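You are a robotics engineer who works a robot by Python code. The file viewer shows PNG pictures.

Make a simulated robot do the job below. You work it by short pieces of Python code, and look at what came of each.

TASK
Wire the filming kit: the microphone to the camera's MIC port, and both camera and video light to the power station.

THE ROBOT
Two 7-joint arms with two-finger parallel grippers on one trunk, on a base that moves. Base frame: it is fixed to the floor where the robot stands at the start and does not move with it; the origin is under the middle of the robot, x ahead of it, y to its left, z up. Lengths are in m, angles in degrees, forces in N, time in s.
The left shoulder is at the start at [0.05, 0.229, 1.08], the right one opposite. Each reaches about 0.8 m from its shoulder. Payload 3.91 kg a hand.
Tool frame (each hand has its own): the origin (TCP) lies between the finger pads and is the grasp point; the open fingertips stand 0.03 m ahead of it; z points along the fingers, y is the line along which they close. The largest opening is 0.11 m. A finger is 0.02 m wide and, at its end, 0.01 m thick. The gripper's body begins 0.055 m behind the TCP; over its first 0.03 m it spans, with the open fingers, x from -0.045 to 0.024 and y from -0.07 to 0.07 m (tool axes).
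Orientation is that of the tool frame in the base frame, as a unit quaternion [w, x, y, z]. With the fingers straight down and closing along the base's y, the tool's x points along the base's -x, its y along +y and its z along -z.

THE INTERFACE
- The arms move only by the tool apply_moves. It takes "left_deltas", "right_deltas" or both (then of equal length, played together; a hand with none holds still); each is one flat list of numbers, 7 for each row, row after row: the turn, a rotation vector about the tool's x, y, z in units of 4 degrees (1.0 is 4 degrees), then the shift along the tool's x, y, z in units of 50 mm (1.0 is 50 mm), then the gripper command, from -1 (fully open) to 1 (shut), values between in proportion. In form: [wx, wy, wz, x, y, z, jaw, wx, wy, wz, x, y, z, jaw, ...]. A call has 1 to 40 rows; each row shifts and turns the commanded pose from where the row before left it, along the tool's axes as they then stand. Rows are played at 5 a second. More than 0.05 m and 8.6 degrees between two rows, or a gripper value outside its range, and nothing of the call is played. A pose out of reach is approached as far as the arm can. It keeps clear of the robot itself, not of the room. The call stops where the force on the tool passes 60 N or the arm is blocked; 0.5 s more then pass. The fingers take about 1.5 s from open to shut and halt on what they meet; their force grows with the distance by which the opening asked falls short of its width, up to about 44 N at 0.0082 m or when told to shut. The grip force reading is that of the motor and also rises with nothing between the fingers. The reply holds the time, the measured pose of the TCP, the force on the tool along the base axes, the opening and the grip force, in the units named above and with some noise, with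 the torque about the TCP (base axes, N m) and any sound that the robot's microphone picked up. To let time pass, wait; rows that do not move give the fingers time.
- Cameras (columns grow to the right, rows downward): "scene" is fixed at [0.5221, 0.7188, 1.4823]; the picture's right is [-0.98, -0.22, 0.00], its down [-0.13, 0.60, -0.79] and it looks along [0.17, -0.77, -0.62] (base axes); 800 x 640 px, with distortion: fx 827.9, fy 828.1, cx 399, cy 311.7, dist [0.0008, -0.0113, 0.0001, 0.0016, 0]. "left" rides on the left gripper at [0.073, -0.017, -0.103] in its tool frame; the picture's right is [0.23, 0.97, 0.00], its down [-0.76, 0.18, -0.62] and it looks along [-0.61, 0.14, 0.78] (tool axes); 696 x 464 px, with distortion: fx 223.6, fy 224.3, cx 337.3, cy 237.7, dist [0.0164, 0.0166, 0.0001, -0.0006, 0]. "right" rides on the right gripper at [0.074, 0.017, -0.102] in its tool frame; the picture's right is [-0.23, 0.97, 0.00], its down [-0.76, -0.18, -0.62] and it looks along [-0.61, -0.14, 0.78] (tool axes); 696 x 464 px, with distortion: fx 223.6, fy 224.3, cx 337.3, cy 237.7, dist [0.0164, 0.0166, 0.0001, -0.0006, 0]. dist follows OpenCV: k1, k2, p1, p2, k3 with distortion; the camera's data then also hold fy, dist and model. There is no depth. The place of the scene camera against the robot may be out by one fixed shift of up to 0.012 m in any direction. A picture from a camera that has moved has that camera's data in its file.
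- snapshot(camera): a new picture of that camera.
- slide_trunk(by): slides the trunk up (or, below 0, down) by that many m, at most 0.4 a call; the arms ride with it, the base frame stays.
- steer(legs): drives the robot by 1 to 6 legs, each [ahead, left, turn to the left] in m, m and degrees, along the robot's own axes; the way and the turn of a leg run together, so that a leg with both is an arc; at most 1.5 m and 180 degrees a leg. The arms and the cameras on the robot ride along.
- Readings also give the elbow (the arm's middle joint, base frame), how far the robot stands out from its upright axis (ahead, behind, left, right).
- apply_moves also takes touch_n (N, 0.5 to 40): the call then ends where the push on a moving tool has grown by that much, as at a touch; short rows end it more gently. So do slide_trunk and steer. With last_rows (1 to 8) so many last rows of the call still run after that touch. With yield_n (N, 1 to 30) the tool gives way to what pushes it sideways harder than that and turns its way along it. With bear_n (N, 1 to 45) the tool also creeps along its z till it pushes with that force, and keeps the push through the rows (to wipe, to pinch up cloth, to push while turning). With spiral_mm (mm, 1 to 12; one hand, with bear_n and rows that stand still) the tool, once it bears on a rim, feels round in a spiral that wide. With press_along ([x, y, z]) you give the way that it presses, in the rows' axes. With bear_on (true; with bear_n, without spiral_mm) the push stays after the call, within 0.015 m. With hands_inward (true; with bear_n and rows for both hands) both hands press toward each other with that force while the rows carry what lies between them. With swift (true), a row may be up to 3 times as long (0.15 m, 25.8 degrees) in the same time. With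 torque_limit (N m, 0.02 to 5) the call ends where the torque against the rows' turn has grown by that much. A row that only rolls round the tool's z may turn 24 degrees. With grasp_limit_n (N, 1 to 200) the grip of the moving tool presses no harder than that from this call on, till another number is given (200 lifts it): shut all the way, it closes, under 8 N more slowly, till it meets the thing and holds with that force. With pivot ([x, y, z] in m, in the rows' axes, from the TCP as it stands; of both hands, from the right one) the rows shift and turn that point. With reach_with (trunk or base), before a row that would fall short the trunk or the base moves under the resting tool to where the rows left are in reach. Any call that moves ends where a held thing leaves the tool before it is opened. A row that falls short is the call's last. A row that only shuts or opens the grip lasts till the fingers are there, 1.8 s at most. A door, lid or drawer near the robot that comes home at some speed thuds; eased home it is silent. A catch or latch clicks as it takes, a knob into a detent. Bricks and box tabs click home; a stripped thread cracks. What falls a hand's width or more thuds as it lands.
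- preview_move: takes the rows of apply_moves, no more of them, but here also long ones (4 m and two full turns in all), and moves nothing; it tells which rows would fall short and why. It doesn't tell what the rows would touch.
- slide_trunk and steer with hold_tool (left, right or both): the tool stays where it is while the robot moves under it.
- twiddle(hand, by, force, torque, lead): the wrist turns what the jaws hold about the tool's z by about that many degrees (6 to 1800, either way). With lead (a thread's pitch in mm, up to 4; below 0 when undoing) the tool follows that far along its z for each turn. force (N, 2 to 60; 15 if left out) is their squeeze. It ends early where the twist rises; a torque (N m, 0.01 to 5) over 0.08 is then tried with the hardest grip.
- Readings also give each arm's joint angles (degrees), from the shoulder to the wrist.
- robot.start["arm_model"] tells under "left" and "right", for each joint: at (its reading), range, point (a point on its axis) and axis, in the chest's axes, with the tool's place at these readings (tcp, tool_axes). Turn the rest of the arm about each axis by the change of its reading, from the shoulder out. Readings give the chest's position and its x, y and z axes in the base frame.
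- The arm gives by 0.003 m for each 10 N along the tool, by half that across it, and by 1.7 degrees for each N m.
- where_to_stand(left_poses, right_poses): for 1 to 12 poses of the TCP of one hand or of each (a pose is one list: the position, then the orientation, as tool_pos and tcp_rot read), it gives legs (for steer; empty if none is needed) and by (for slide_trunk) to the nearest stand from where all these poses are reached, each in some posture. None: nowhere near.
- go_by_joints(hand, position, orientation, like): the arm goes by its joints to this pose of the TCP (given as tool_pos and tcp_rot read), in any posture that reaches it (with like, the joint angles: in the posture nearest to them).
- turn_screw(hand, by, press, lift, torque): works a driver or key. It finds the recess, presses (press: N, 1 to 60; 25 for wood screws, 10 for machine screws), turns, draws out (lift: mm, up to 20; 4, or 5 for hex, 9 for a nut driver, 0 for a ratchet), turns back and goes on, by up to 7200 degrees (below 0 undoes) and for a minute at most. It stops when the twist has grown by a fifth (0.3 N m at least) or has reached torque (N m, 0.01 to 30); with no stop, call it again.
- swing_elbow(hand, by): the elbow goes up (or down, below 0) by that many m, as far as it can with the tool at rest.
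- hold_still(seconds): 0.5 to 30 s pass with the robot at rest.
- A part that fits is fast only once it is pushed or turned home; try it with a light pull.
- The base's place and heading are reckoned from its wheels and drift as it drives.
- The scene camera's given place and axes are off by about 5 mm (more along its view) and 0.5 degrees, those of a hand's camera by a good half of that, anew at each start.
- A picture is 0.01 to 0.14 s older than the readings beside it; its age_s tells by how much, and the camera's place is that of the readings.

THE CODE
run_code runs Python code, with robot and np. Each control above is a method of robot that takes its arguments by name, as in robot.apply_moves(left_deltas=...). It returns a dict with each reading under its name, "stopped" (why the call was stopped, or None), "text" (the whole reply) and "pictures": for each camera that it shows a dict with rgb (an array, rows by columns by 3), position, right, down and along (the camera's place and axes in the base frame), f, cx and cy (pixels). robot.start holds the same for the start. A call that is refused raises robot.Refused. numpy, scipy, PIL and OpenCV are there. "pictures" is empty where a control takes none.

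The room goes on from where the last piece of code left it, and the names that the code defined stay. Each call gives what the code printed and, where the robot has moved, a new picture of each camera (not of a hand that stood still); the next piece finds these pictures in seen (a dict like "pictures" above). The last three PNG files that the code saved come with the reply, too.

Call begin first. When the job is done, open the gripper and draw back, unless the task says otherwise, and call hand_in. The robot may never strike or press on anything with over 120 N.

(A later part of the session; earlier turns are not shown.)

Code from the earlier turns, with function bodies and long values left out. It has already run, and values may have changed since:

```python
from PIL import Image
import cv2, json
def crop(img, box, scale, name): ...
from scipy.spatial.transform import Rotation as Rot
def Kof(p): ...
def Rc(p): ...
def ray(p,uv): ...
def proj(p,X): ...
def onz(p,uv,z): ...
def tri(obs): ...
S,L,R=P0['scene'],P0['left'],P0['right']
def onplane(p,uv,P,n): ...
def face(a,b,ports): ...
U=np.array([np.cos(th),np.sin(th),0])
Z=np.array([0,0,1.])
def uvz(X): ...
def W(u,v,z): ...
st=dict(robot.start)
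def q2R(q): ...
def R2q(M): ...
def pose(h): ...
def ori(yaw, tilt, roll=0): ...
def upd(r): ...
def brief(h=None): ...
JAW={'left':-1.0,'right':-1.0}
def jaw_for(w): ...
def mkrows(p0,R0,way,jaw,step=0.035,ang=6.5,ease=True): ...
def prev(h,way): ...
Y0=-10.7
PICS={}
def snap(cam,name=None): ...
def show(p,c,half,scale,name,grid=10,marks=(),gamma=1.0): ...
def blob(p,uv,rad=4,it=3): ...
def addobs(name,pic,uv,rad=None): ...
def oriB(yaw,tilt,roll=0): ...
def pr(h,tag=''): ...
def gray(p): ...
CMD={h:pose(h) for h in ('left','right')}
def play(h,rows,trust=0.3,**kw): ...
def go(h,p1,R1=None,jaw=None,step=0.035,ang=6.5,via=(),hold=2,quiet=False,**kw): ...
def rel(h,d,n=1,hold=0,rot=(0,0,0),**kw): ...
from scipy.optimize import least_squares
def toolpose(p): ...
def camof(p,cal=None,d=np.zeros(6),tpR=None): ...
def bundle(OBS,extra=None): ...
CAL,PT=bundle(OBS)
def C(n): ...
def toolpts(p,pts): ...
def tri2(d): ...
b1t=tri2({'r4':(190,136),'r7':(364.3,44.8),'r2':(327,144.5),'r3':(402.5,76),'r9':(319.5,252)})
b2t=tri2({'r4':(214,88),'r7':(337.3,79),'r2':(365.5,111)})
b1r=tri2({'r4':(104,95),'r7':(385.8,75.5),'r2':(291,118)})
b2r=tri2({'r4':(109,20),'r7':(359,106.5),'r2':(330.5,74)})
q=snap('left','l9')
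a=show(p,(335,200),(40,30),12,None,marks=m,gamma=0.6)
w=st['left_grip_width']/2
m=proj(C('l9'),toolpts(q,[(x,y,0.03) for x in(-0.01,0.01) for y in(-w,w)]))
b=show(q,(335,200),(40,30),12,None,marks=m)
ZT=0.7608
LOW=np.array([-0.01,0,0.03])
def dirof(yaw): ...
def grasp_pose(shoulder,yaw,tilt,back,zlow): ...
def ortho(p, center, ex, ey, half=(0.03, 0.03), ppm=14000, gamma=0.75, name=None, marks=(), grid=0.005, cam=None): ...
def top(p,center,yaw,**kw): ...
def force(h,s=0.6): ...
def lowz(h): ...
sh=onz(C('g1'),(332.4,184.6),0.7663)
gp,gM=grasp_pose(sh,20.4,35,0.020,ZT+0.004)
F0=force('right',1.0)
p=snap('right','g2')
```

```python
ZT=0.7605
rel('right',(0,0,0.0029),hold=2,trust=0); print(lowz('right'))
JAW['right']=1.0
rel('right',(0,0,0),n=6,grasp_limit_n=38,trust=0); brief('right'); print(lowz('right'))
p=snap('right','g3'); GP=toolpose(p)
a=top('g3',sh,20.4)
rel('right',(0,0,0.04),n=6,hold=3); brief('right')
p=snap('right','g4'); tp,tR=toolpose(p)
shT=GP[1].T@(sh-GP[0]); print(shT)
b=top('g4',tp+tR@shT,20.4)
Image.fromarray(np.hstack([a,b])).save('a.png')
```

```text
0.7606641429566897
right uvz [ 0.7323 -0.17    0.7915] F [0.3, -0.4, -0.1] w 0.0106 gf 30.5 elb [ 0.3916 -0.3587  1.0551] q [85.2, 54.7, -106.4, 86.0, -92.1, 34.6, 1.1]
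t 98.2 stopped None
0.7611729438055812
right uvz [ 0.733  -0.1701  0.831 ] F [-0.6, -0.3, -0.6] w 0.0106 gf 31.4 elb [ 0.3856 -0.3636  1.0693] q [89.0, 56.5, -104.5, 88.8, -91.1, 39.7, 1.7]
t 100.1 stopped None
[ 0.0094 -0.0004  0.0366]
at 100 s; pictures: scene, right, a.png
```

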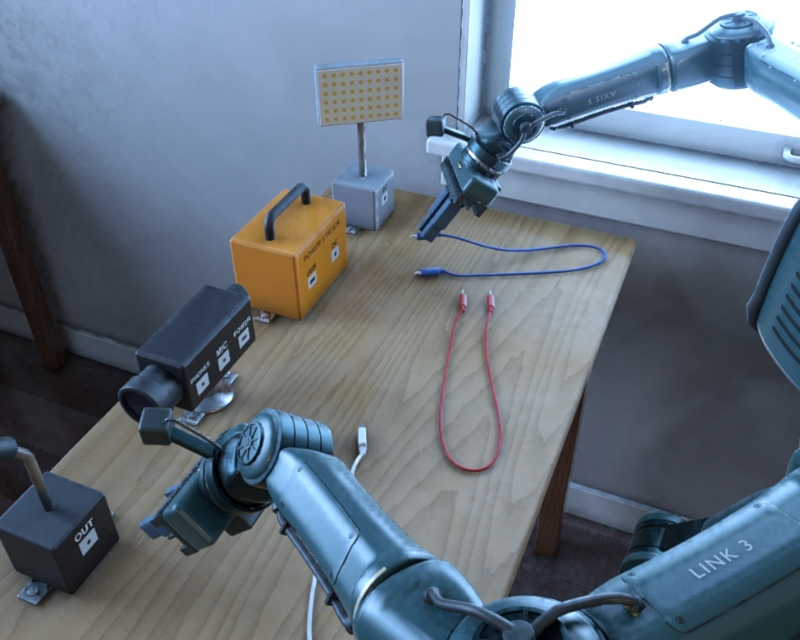

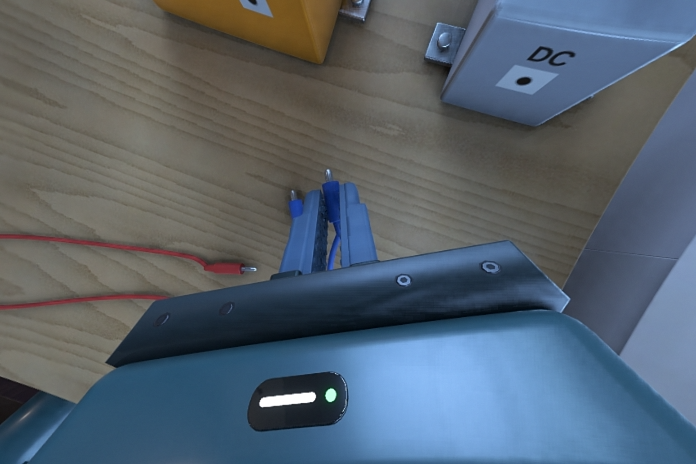

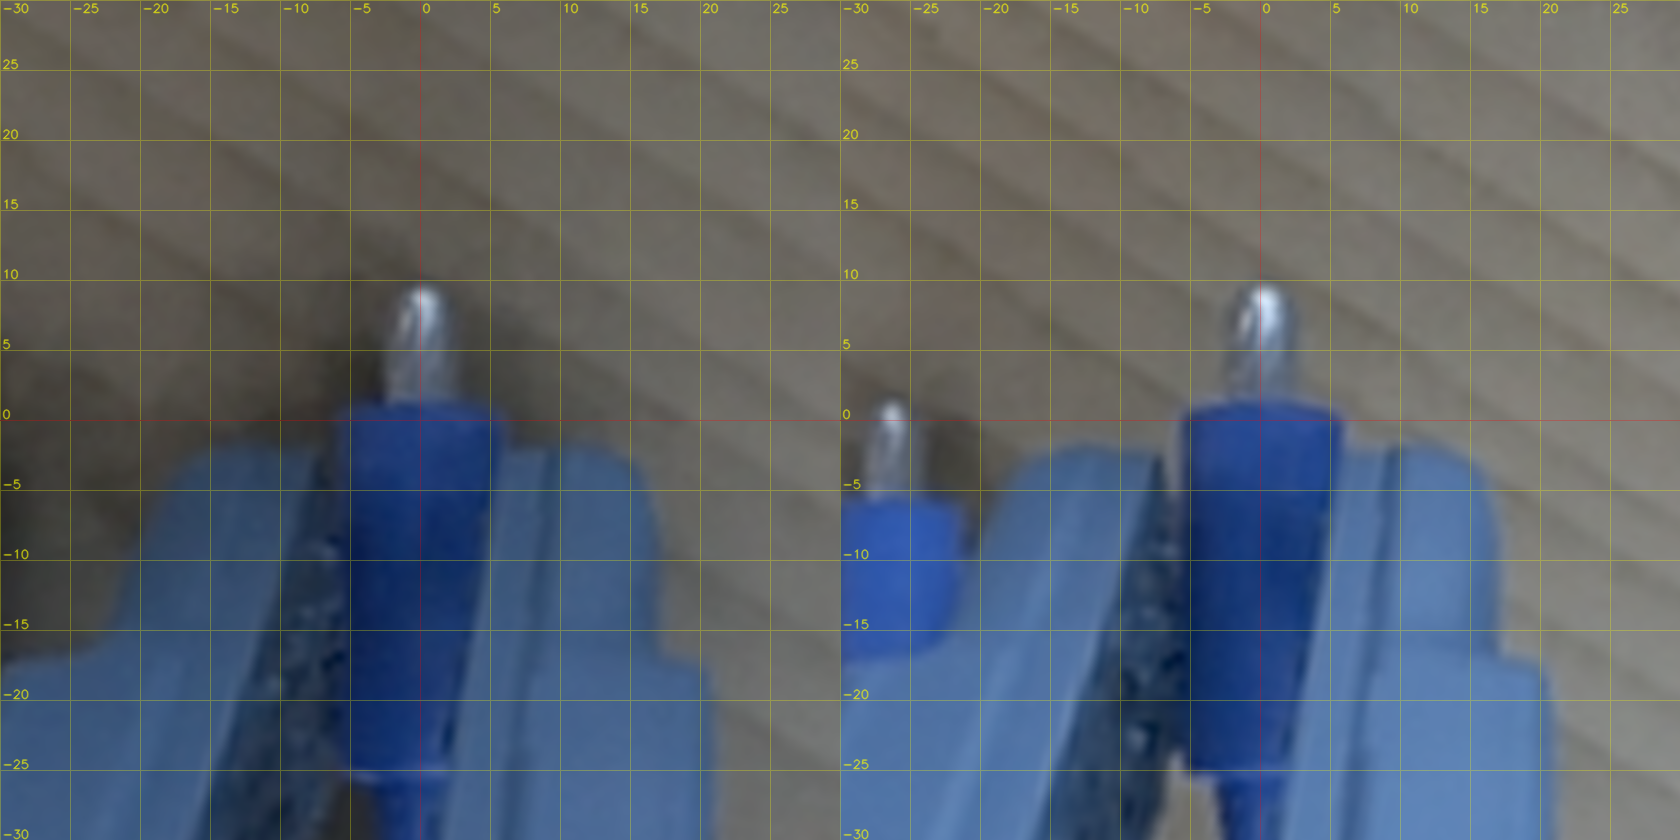

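```python
HELD={}
def set_held(h,tp,tR,tip,yaw):
    d=dirof(yaw); A=np.array([d,np.cross(Z,d),Z]).T
    HELD[h]=(tR.T@(tip-tp),tR.T@A)
def pose_for(h,tip,yaw=Y0,pitch=0,roll=0):
    t,A=HELD[h]
    M=Rot.from_euler('ZYX',[yaw,-pitch,roll],degrees=True).as_matrix()@A.T
    return np.array(tip)-M@t,M
def tipnow(h,p=None,cmd=False):
    tp,tR=CMD[h] if cmd else (pose(h) if p is None else toolpose(p)); return tp+tR@HELD[h][0]
set_held('right',*GP,sh+dirof(20.4)*0.0095,20.4)
port=PT['ldc']
w1=pose_for('right',port-U*0.03+Z*0.005); w2=pose_for('right',port-U*0.008)
prev('right',[w1,w2])
go('right',*w2,via=[w1],step=0.012,ang=4,hold=3); brief('right')
p=snap('right','i1')
print('tip-port',np.round(uvz(tipnow('right',p)-port)*1000,1))
top('i1',port,Y0,name='a.png',marks=[tipnow('right',p)]);
# scene camera fit on the ports
PICS['s0']=dict(S); PICS['s0']['cam']='scene'
so={'ldc':((385,198),2.2),'pdc':((335.3,253.5),2.4),'pusb':((312,280),3),'cpow':((243.7,337.4),2.6),'cmic':((223.8,359.5),2.6),'cpho':((202.7,383.6),2.6),'mout':((88.8,541.4),3)}
Xs=np.array([PT[k] for k in so]); us=np.array([blob(S,*v) for v in so.values()])
Xs=np.vstack([Xs,b1t,b2t]); us=np.vstack([us,[(410.2,258.3),(414.5,273)]])
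def scam(x,p=S):
    q=dict(p); q['position']=S['position']+x[:3]; q['right'],q['down'],q['along']=(Rot.from_rotvec(x[3:]).as_matrix()@Rc(S)).T; return q
s=least_squares(lambda x:np.concatenate([((proj(scam(x),Xs)-us)/0.4).ravel(),x[:3]/0.015,x[3:]/0.015]),np.zeros(6)); SX=s.x
print(SX,np.round(proj(scam(SX),Xs)-us,1))
ps=snap('scene'); ortho(ps,port,-U,Z,cam=scam(SX,ps),name='b.png',marks=[tipnow('right',p)]);
```

```text
every row is in reach
right err mm [0.7 0.5 0.6] deg [-0.01 -0.36  0.04] F [ 0.7  0.2 -0.7]
right uvz [ 0.8021 -0.2432  0.8266] F [0.7, 0.1, -0.7] w 0.0107 gf 31.2 elb [ 0.4211 -0.3339  1.0626] q [87.3, 48.3, -104.8, 71.0, -104.9, 41.8, 32.6]
t 102.8 stopped None
tip-port [-8.4  0.3 -0.1]
[-0.0116 -0.0006 -0.0029  0.0072 -0.0037  0.0005] [[ 0.1  0.2]
 [ 0.1  0.1]
 [ 0.2  0. ]
 [ 0.3 -0. ]
 [ 0.2  0.2]
 [ 0.  -0. ]
 [-0.3 -0. ]
 [-0.4 -0.4]
 [-0.1 -0. ]]
at 103 s; pictures: scene, right, a.png, b.png
```

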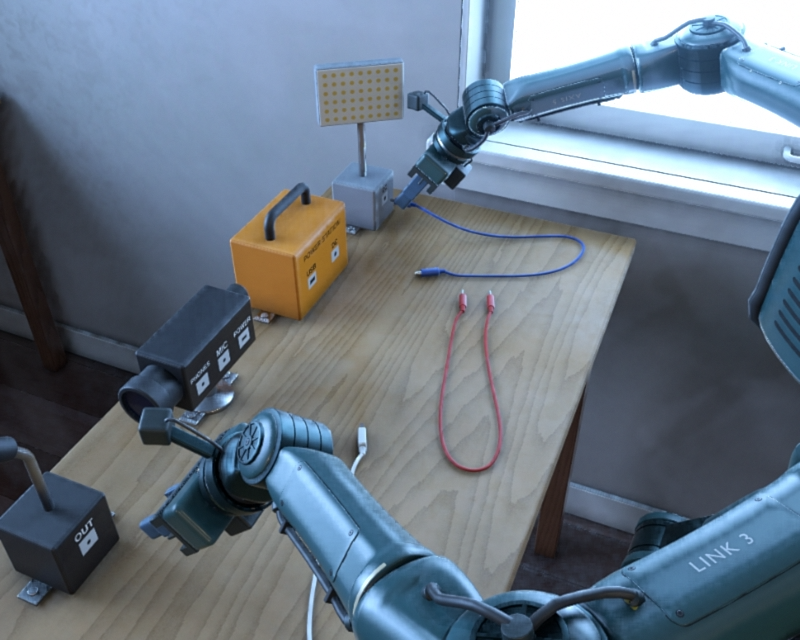

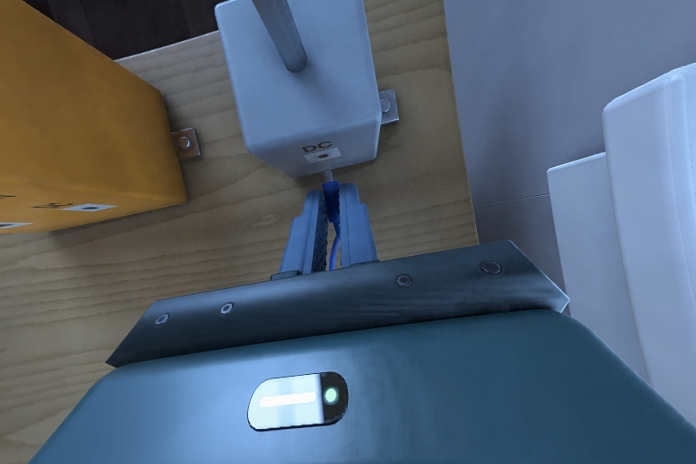

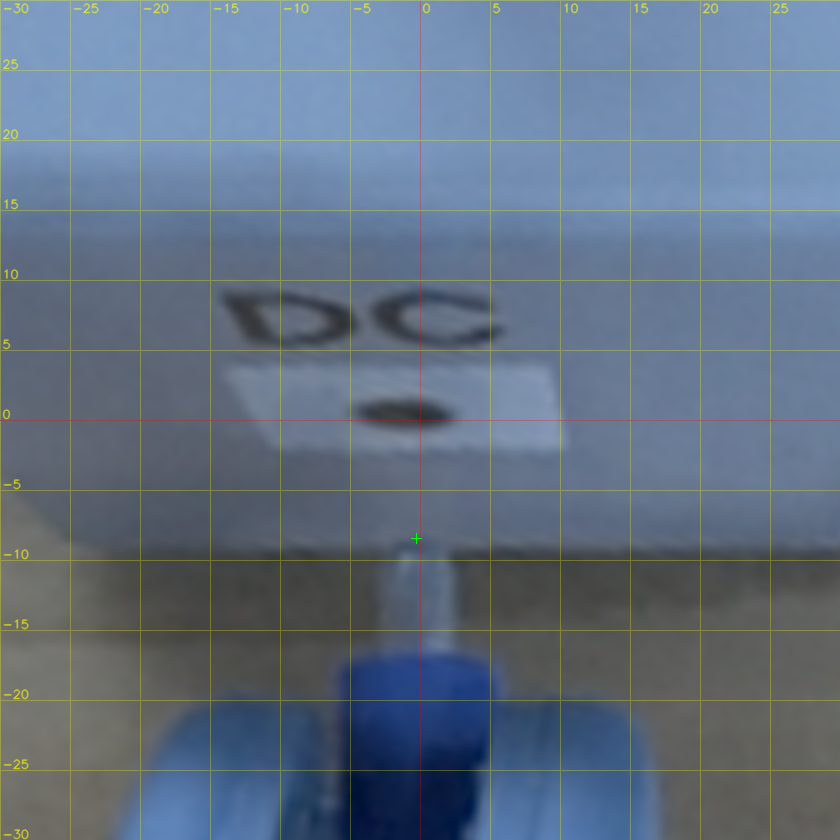

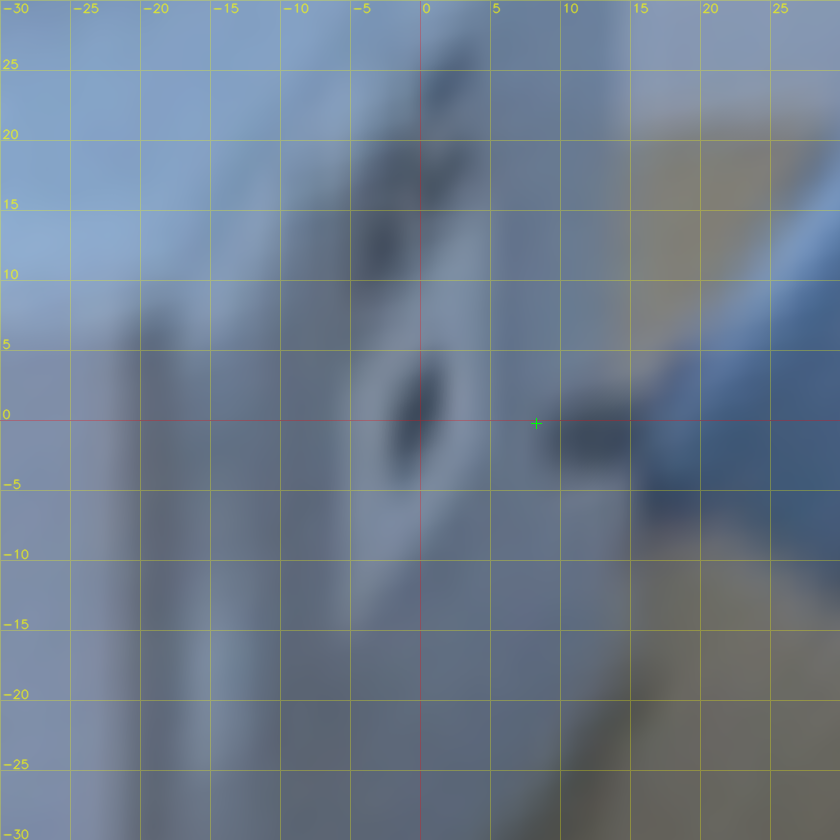

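```python
def sound():
    return [l for l in st['text'].split('\n') if any(w in l.lower() for w in ('sound','click','heard','thud'))]
def feed(h,port,n,step=0.001,fmax=10,F0=None,d=(1,0,0)):
    for i in range(n):
        r=rel(h,np.array(d)*step,hold=3,trust=0); F=uvz(np.array(st[h+'_wrist_force']))-(0 if F0 is None else F0)
        print('cmd',np.round(uvz(tipnow(h,cmd=True)-port)*1000,1),'read',np.round(uvz(tipnow(h)-port)*1000,1),'F',np.round(F,1),'T',np.round(uvz(np.array(st[h+'_torque'])),2),sound())
        if r['stopped'] or np.abs(F).max()>fmax: break
rel('right',(0.005,0.0009,0),n=3,hold=3,trust=0)
p=snap('right','i2'); a=top('i2',port,Y0,half=(0.02,0.02),ppm=18000,marks=[tipnow('right',p)])
feed('right',port,12,fmax=7)
p=snap('right','i3'); b=top('i3',port,Y0,half=(0.02,0.02),ppm=18000,marks=[tipnow('right',p)])
Image.fromarray(np.hstack([a,b])).save('a.png')
```

```text
cmd [-1.7  1.1  0.3] read [-1.6  1.   0.7] F [-0.3 -0.5 -0.5] T [ 0.03 -0.01  0.02] []
cmd [-0.7  1.1  0.3] read [-0.3  0.4  1.5] F [ 0.7  0.3 -1.3] T [-0.01  0.02  0.01] []
cmd [0.3 1.1 0.3] read [0.7 0.8 0.9] F [ 0.6  1.4 -0.4] T [-0.    0.01  0.02] []
cmd [1.3 1.1 0.3] read [1.9 1.4 1.7] F [-0.8  0.5  0.7] T [0.01 0.   0.03] []
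cmd [2.3 1.1 0.3] read [2.  0.9 0.3] F [-1.9  1.2  0. ] T [0.03 0.09 0.06] []
cmd [3.3 1.1 0.3] read [2.8 1.1 0.8] F [-3.8  0.7 -0.2] T [-0.03  0.07  0.07] []
cmd [4.3 1.1 0.3] read [2.8 1.1 0.8] F [-2.6  1.2 -0.1] T [0.05 0.11 0.04] []
cmd [5.3 1.1 0.3] read [3.9 1.8 1.2] F [-4.7  1.1  0.6] T [0.05 0.07 0.06] []
cmd [6.3 1.1 0.3] read [4.1 1.7 1. ] F [-6.3  1.2  0.9] T [-0.01  0.11  0.04] []
cmd [7.3 1.1 0.3] read [4.2 0.6 0.2] F [-7.6  1.1  1.7] T [0.06 0.11 0.08] []
at 113 s; pictures: scene, right, a.png
```

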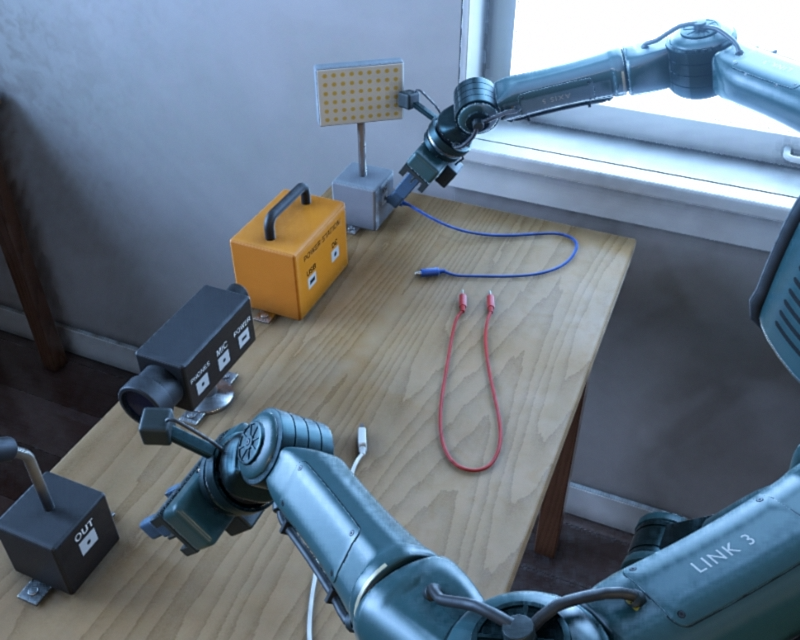

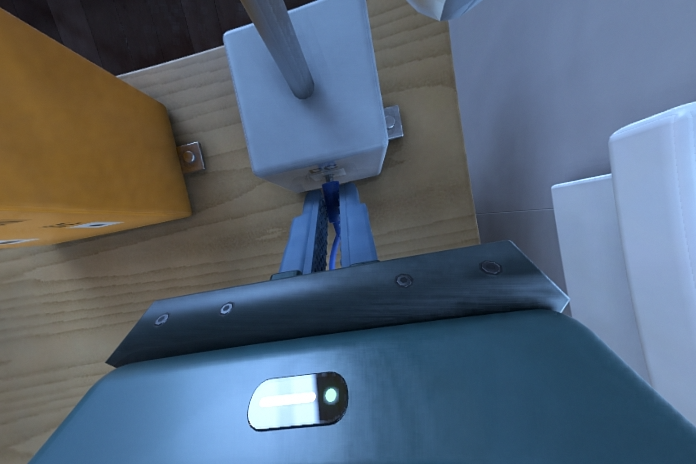

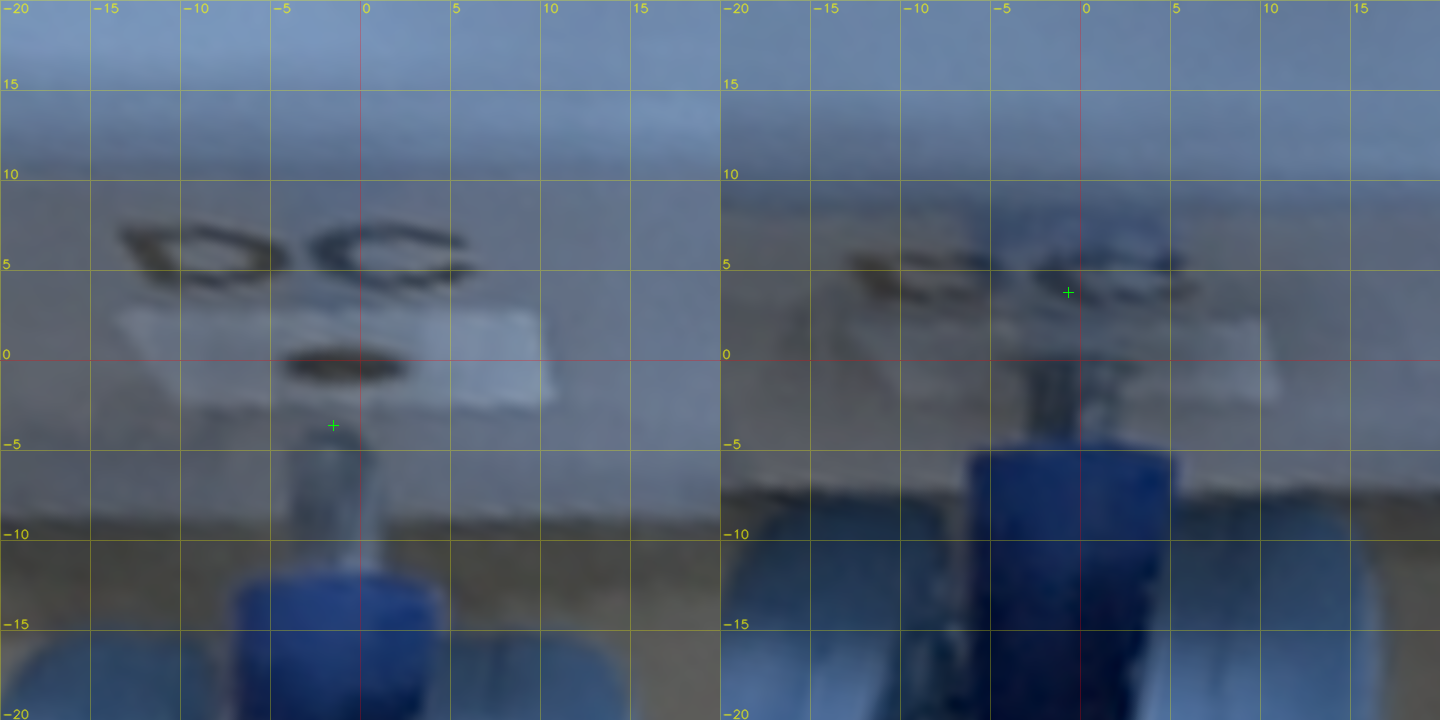

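```python
ps=snap('scene'); SC=scam(SX,ps)
print('cam',uvz(C('i3')['position']))
X,res=tri([(SC,(319,126)),(C('r6'),(38,359)),(C('l5'),(69,305))]); print('far bottom',uvz(X),res)
for uv in [(403,119),(401,121),(362,122)]: print(uv,uvz(onz(SC,uv,X[2])))
X2,res=tri([(SC,(402,120)),(C('i3'),(441,20))]); print('near bottom',uvz(X2),res)
show(ps,(400,100),(50,45),9,'a.png',marks=[proj(SC,C('i3')['position'])]);
show(PICS['i3'],(440,30),(60,30),8,'b.png');
```

```text
cam [ 0.8134 -0.2625  0.9507]
far bottom [ 0.9331 -0.2008  0.929 ] [array([ 0.5, -0.3]), array([-0.1, -0.4]), array([1.1, 0.1])]
(403, 119) [ 0.8267 -0.2699  0.929 ]
(401, 121) [ 0.8268 -0.2624  0.929 ]
(362, 122) [ 0.8797 -0.2367  0.929 ]
near bottom [ 0.83   -0.2726  0.9259] [array([-0.3, -0.2]), array([-0. ,  7.7])]
a.png origin (350, 55) scale 9
b.png origin (380, 0) scale 8
at 113 s; pictures: a.png, b.png
```

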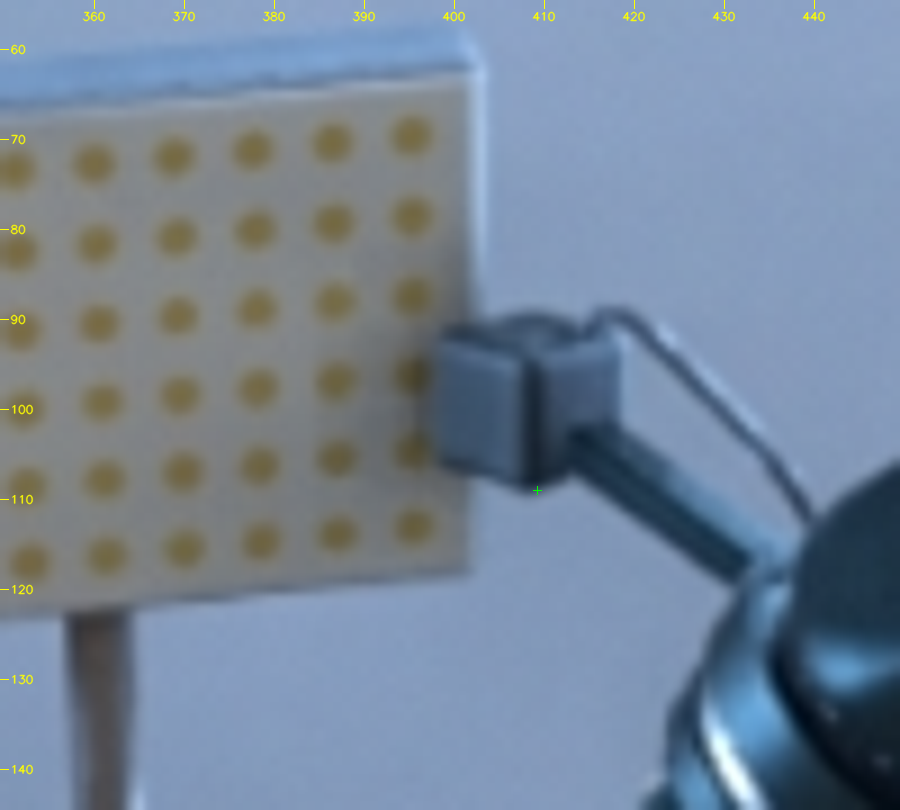

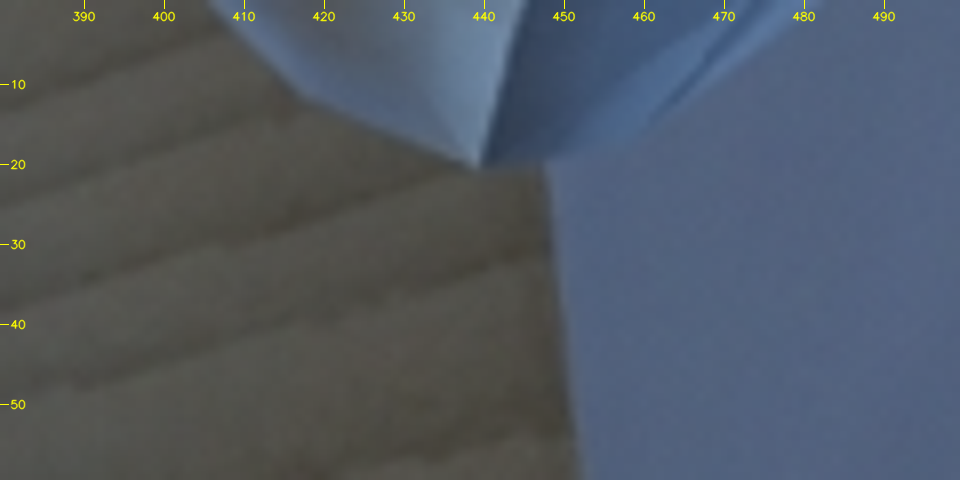

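```python
tp_cmd=tipnow('right',cmd=True)
go('right',*pose_for('right',port+W(-0.007,0.0008,0.0006)),step=0.002,trust=0)
way=[pose_for('right',port+W(-0.007,0.0008,0.0006),roll=r_) for r_ in (-5,-10,-15)]
prev('right',way)
go('right',*way[-1],via=way[:-1],ang=2.5,hold=3); brief('right')
p=snap('right','i4'); print('cam',uvz(C('i4')['position']),'tip-port',np.round(uvz(tipnow('right',p)-port)*1000,1))
top('i4',port,Y0,half=(0.02,0.02),ppm=18000,name='a.png',marks=[tipnow('right',p)]);
ps=snap('scene'); show(ps,(400,150),(70,100),5,'b.png',grid=20);
```

```text
right err mm [ 1.7  0.1 -1. ] deg [ 0.02 -0.36 -0.07] F [-0.9 -0.2 -0.5]
every row is in reach
right err mm [ 0.6 -0.9  0.2] deg [ 0.04 -0.24  0.23] F [0.3 0.5 0. ]
right uvz [ 0.8029 -0.2374  0.826 ] F [0.4, 0.4, 0.0] w 0.0107 gf 31.3 elb [ 0.4367 -0.3124  1.0722] q [89.4, 43.6, -109.3, 73.3, -121.1, 50.2, 42.4]
t 117.1 stopped None
cam [ 0.8018 -0.2237  0.9506] tip-port [-7.1 -0.4 -0. ]
b.png origin (330, 50) scale 5
at 117 s; pictures: scene, right, a.png, b.png
```

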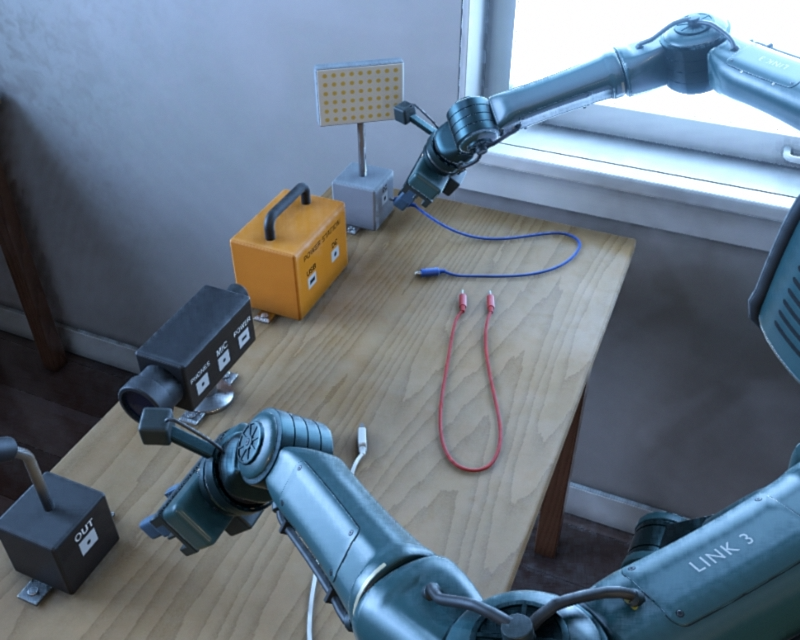

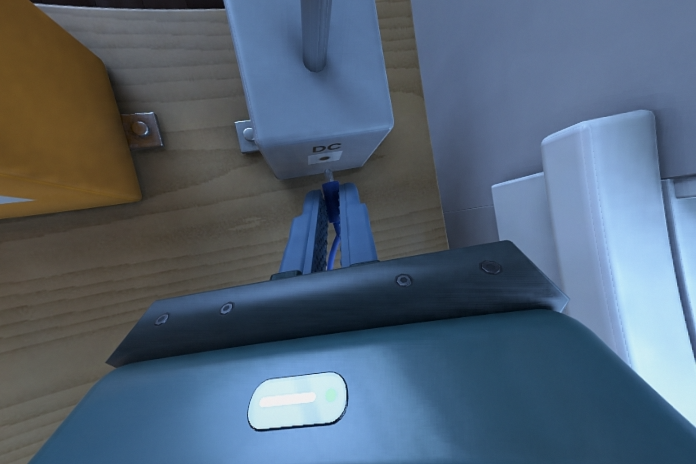

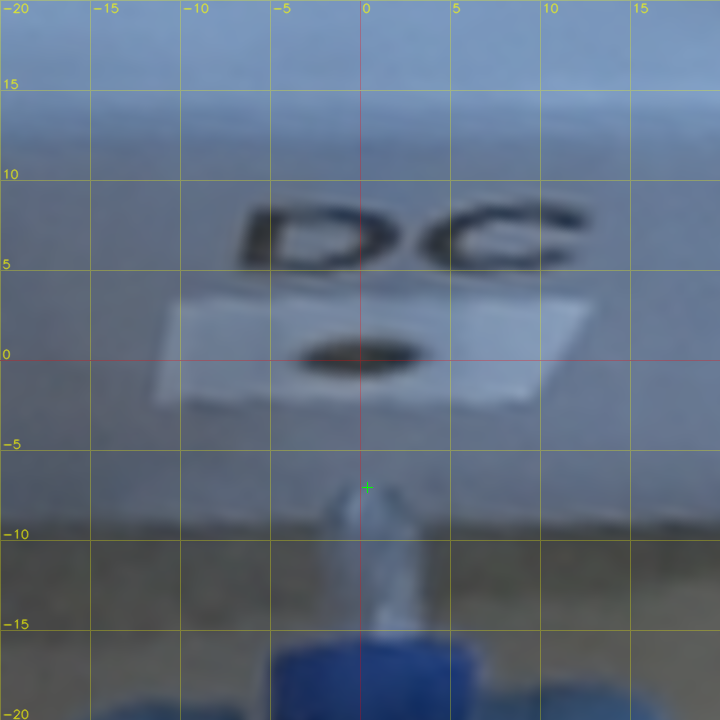

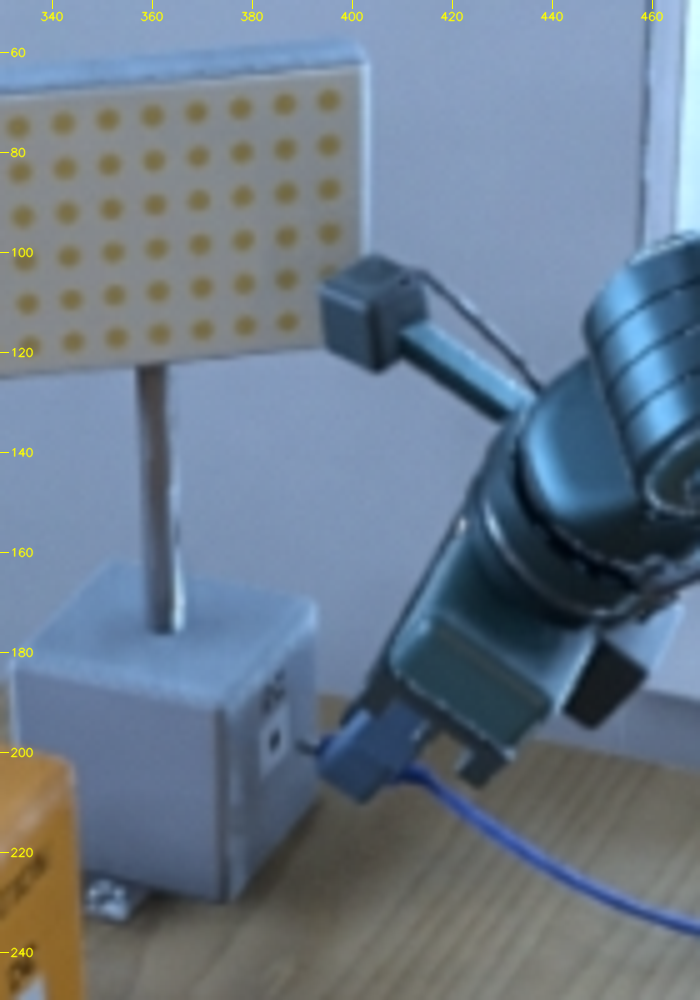

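```python
rel('right',(0.005,0.0006,0.0003),n=3,hold=3,trust=0)
feed('right',port,22,fmax=20)
p=snap('right','i5'); top('i5',port,Y0,half=(0.02,0.02),ppm=18000,name='a.png',marks=[tipnow('right',p)]);
print(st['text'])
```

```text
cmd [-0.8  1.2  1. ] read [-1.8  1.9  1.5] F [-0.5 -0.6 -0.6] T [-0.   -0.03  0.05] []
cmd [0.2 1.2 1. ] read [-1.9  1.7  1.5] F [0.5 0.7 0. ] T [ 0.02  0.01 -0.01] []
cmd [1.2 1.2 1. ] read [-0.4  2.4  0. ] F [-1.1 -0.8  0.5] T [-0.02  0.02 -0.01] []
cmd [2.2 1.2 1. ] read [0.2 2.3 1.5] F [-2.5 -1.7 -0.7] T [-0.02  0.05 -0.08] []
cmd [3.2 1.2 1. ] read [2.5 0.9 0.3] F [-3.  -0.8 -0.4] T [-0.04  0.09 -0.04] []
cmd [4.2 1.2 1. ] read [2.5 0.9 0.3] F [-3.3 -0.4  0.3] T [ 0.05  0.02 -0.04] []
cmd [5.2 1.2 1. ] read [3.6 1.1 0.4] F [-5.1  0.2 -1.3] T [ 0.01  0.13 -0.01] []
cmd [6.2 1.2 1. ] read [3.8 1.7 0.3] F [-6.4 -0.3  0.1] T [0.01 0.12 0.01] []
cmd [7.2 1.2 1. ] read [4.2 1.7 0.2] F [-8.3 -0.4  0.2] T [ 0.03  0.19 -0.08] []
cmd [8.2 1.2 1. ] read [5.4 0.7 0.2] F [-8.9 -0.3  0.7] T [-0.02  0.18 -0.07] []
cmd [9.2 1.2 1. ] read [5.2 0.9 1.2] F [-9.9 -0.4  0.7] T [-0.02  0.21 -0.1 ] []
cmd [10.2  1.2  1. ] read [5.3 1.  1.2] F [-10.4  -0.2   1.4] T [-0.01  0.23 -0.08] []
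cmd [11.2  1.2  1. ] read [9.2 0.9 0.2] F [-8.1 -0.7 -0.1] T [-0.    0.18 -0.09] []
cmd [12.2  1.2  1. ] read [8.3 0.4 1.2] F [-8.2 -0.8  0.9] T [-0.03  0.2  -0.12] []
cmd [13.2  1.2  1. ] read [10.2  0.1  0.5] F [-9.4 -0.4 -0.2] T [-0.02  0.22 -0.04] ['heard: snap']
cmd [14.2  1.2  1. ] read [10.4 -0.1  0.6] F [-9.4 -1.1  1.7] T [-0.05  0.22 -0.12] []
cmd [15.2  1.2  1. ] read [10.5 -0.1  0.6] F [-14.5  -0.2   3. ] T [-0.05  0.28 -0.13] []
cmd [16.2  1.2  1. ] read [10.6  0.   0.4] F [-16.4  -0.3   3.3] T [-0.06  0.38 -0.15] []
cmd [17.2  1.2  1. ] read [10.5  0.2  0.4] F [-18.1   0.3   2. ] T [ 0.03  0.39 -0.09] []
resync [-8.2 -0.7  0.5]
cmd [9.5 0.2 0.8] read [9.5 0.2 0.8] F [-19.1   1.2   2.1] T [-0.03  0.45 -0.13] []
cmd [10.5  0.2  0.8] read [11.2  1.   2.6] F [-22.3  -0.9   2.9] T [-0.03  0.54 -0.18] []
t: 137.3
left_tool_pos: [0.8335, 0.2701, 0.8408]
left_tcp_rot: [0.038, 0.919, -0.087, 0.382]
left_wrist_force: [-0.4, 1.1, -0.4]
left_mean force: [0.14, -0.01, -0.24]
left_torque: [0.0, 0.05, -0.03]
left_grip_width: 0.0303
left_gripper_force: 0.1
left_joint angles: [84.1, 54.2, -100.9, 90.8, -132.9, 42.9, 59.3]
left_elbow: [0.4984, 0.4984, 1.0586]
right_tool_pos: [0.763, -0.3844, 0.8287]
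right_tcp_rot: [0.151, 0.948, -0.05, 0.274]
right_wrist_force: [-22.1, 3.3, 2.9]
right_mean force: [-21.91, 4.16, 2.96]
right_torque: [0.07, 0.54, -0.18]
right_grip_width: 0.0107
right_gripper_force: 31.3
right_joint angles: [88.4, 39.3, -108.0, 65.2, -116.5, 50.4, 37.0]
right_elbow: [0.3833, -0.3786, 1.0659]
right joints allow a turn about the tool's z of: [140.0, -210.0]
trunk travel left (down, up): [-0.301, 0.202]
robot x, y, heading: [0.1702, 0.0826, -10.7]
stands out: [0.698, 0.295, 0.535, 0.477]
chest position: [0.1653, 0.0845, 1.0808]
chest axes: [[0.9821, -0.1881, 0.0022], [0.1881, 0.9821, -0.0001], [-0.0021, 0.0006, 1.0]]
at 137 s; pictures: scene, right, a.png
```

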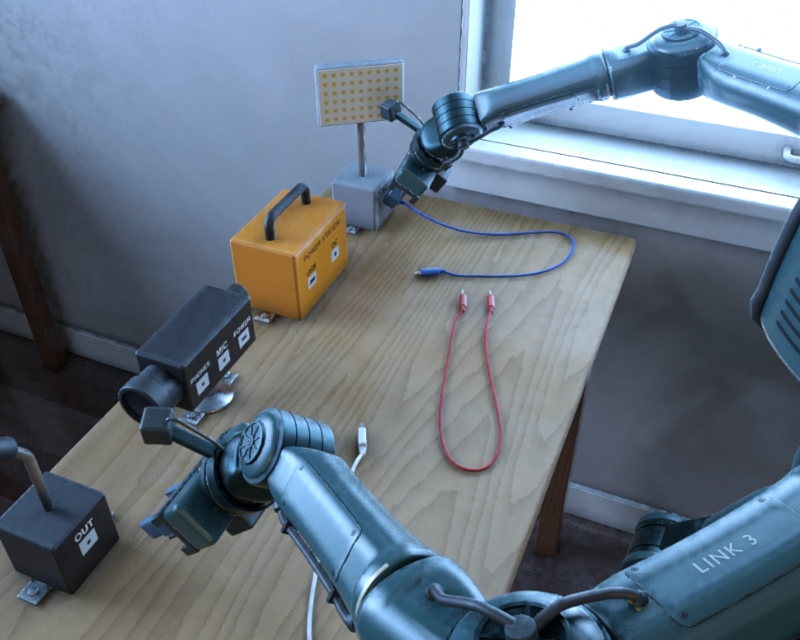

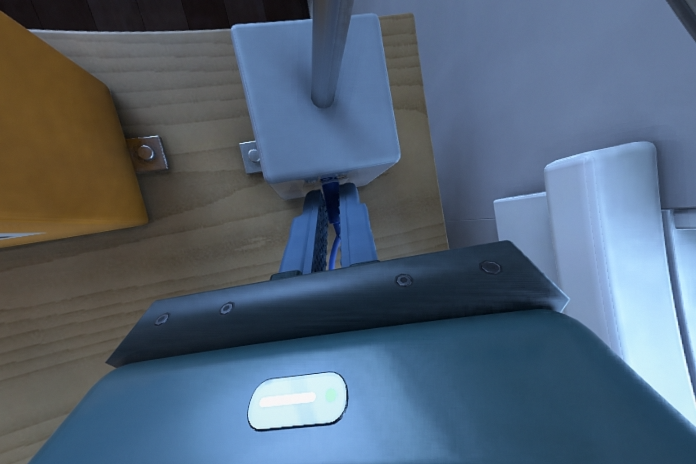

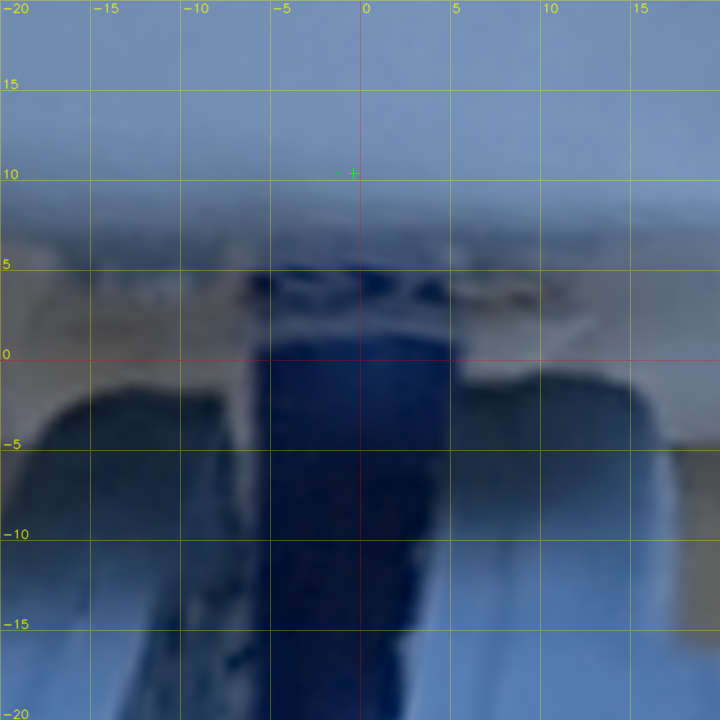

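```python
def play(h,rows,trust=0.3,**kw):
    r=None
    for i in range(0,len(rows),40):
        part=rows[i:i+40]
        r=upd(robot.apply_moves(**{h+'_deltas':[x for row in part for x in row]},**kw))
        p,M=CMD[h]
        for row in part:
            p=p+M@np.array(row[3:6])*0.05; M=M@Rot.from_rotvec(np.radians(np.array(row[:3])*4)).as_matrix()
        CMD[h]=(p,M)
        if r['stopped']: print('STOPPED',r['stopped']); break
        if sound(): print('   SOUND',sound())
    pm,Mm=pose(h); p,M=CMD[h]
    if r['stopped'] or 'bear_n' in kw or 'yield_n' in kw or (trust>0 and np.linalg.norm(pm-p)>0.006): 
        print('resync',np.round(uvz(pm-p)*1000,1))
        CMD[h]=(pm,Mm)
    else:
        CMD[h]=(p+trust*(pm-p),Rot.from_rotvec(trust*Rot.from_matrix(Mm@M.T).as_rotvec()).as_matrix()@M)
    return r
def Fm(h): return uvz(np.array(st[h+'_wrist_force']))
def unload(h,port,target=0.0,n=10):
    for i in range(n):
        F=Fm(h); e=F[0]-target
        if abs(e)<0.9: break
        rel(h,(float(np.clip(e/3.0,-2.5,2.5))*0.001,0,0),n=1,hold=4,trust=0)
        print('read',np.round(uvz(tipnow(h)-port)*1000,1),'F',np.round(Fm(h),1))
CMD['right']=(CMD['right'][0]+W(0.0082,0.0007,-0.0005),CMD['right'][1])
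unload('right',port,0.0)
print('pull'); unload('right',port,2.5,n=3)
print('back'); unload('right',port,-0.5,n=3)
p=snap('right','i6'); top('i6',port,Y0,half=(0.02,0.02),ppm=18000,name='a.png',marks=[tipnow('right',p)]);
```

```text
read [11.2  1.   2.6] F [-16.3  -0.7   1.3]
read [11.1  1.2  2.7] F [-7.9 -2.   1. ]
read [10.6  0.3  0.5] F [-3.1 -0.4  0. ]
read [10.6  0.3  0.5] F [ 0.8 -2.7  1.8]
pull
read [10.5  0.3  0.5] F [ 1.9 -2.7  1.5]
back
read [10.5  0.2  0.5] F [-0.2 -1.   2.8]
at 144 s; pictures: scene, a.png
```

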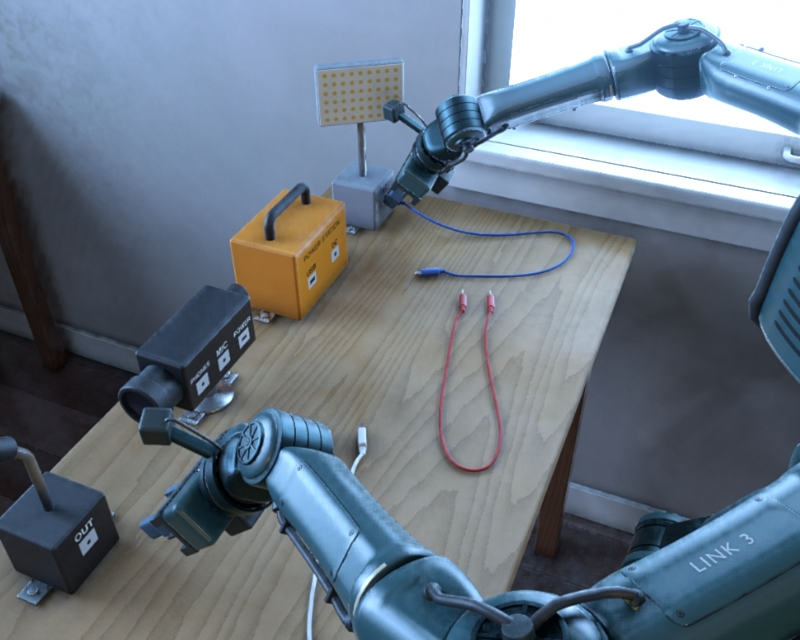

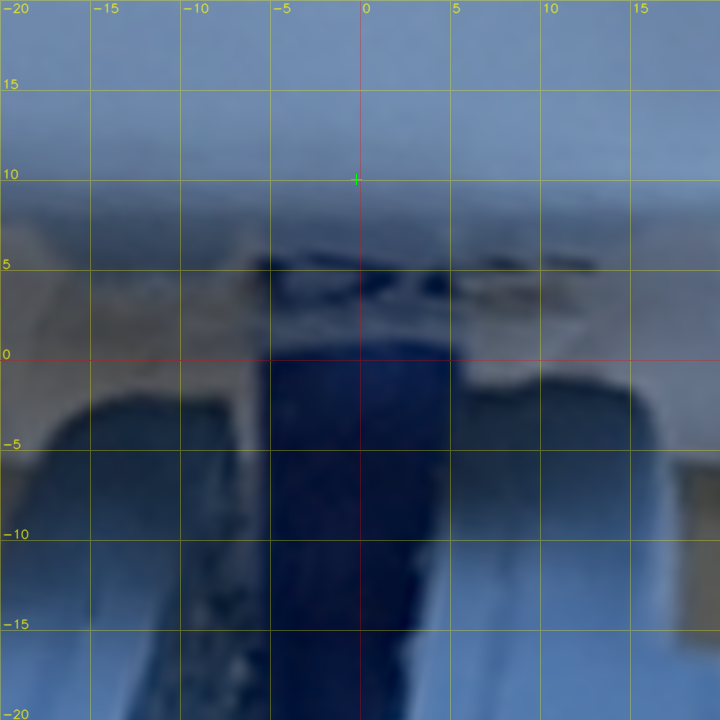

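```python
def release(h,w=0.028,back=0.05):
    JAW[h]=jaw_for(w); rel(h,(0,0,0),n=5,trust=0); print('opened',st[h+'_grip_width'],np.round(Fm(h),1))
    CMD[h]=pose(h); p,M=CMD[h]
    go(h,p-M[:,2]*back,M,step=0.008)
release('right',0.03)
p=snap('right','i7'); a=top('i7',port,Y0,half=(0.03,0.04),ppm=10000)
sh2=b2t-dirof(20.7)*0.0095; sh2[2]=0.7663
gp,gM=grasp_pose(sh2,20.7,35,0.020,ZT+0.022)
via=[(gp+Z*0.06+U*0.02,oriB(5,35))]
prev('right',via+[(gp,gM)])
go('right',gp,gM,via=via,step=0.02,hold=3); brief('right')
p=snap('right','g1'); b=top('g1',sh2,20.7,half=(0.03,0.04),ppm=10000)
Image.fromarray(np.hstack([a,b])).save('a.png')
```

```text
opened 0.0298 [-0.1  1.3  0.5]
right err mm [ 2.   1.  -0.5] deg [ 0.06 -0.14 -0.2 ] F [-0.6  0.5  0. ]
every row is in reach
right err mm [ 0.9 -1.   0.2] deg [-0.07 -0.   -0.2 ] F [ 0.1 -0.1  0.7]
right uvz [ 0.7117 -0.1384  0.813 ] F [0.1, -0.1, 0.7] w 0.0298 gf 0.0 elb [ 0.3883 -0.3595  1.0678] q [85.4, 55.3, -105.5, 94.2, -102.4, 36.6, 13.6]
t 150.1 stopped None
at 150 s; pictures: scene, right, a.png
```

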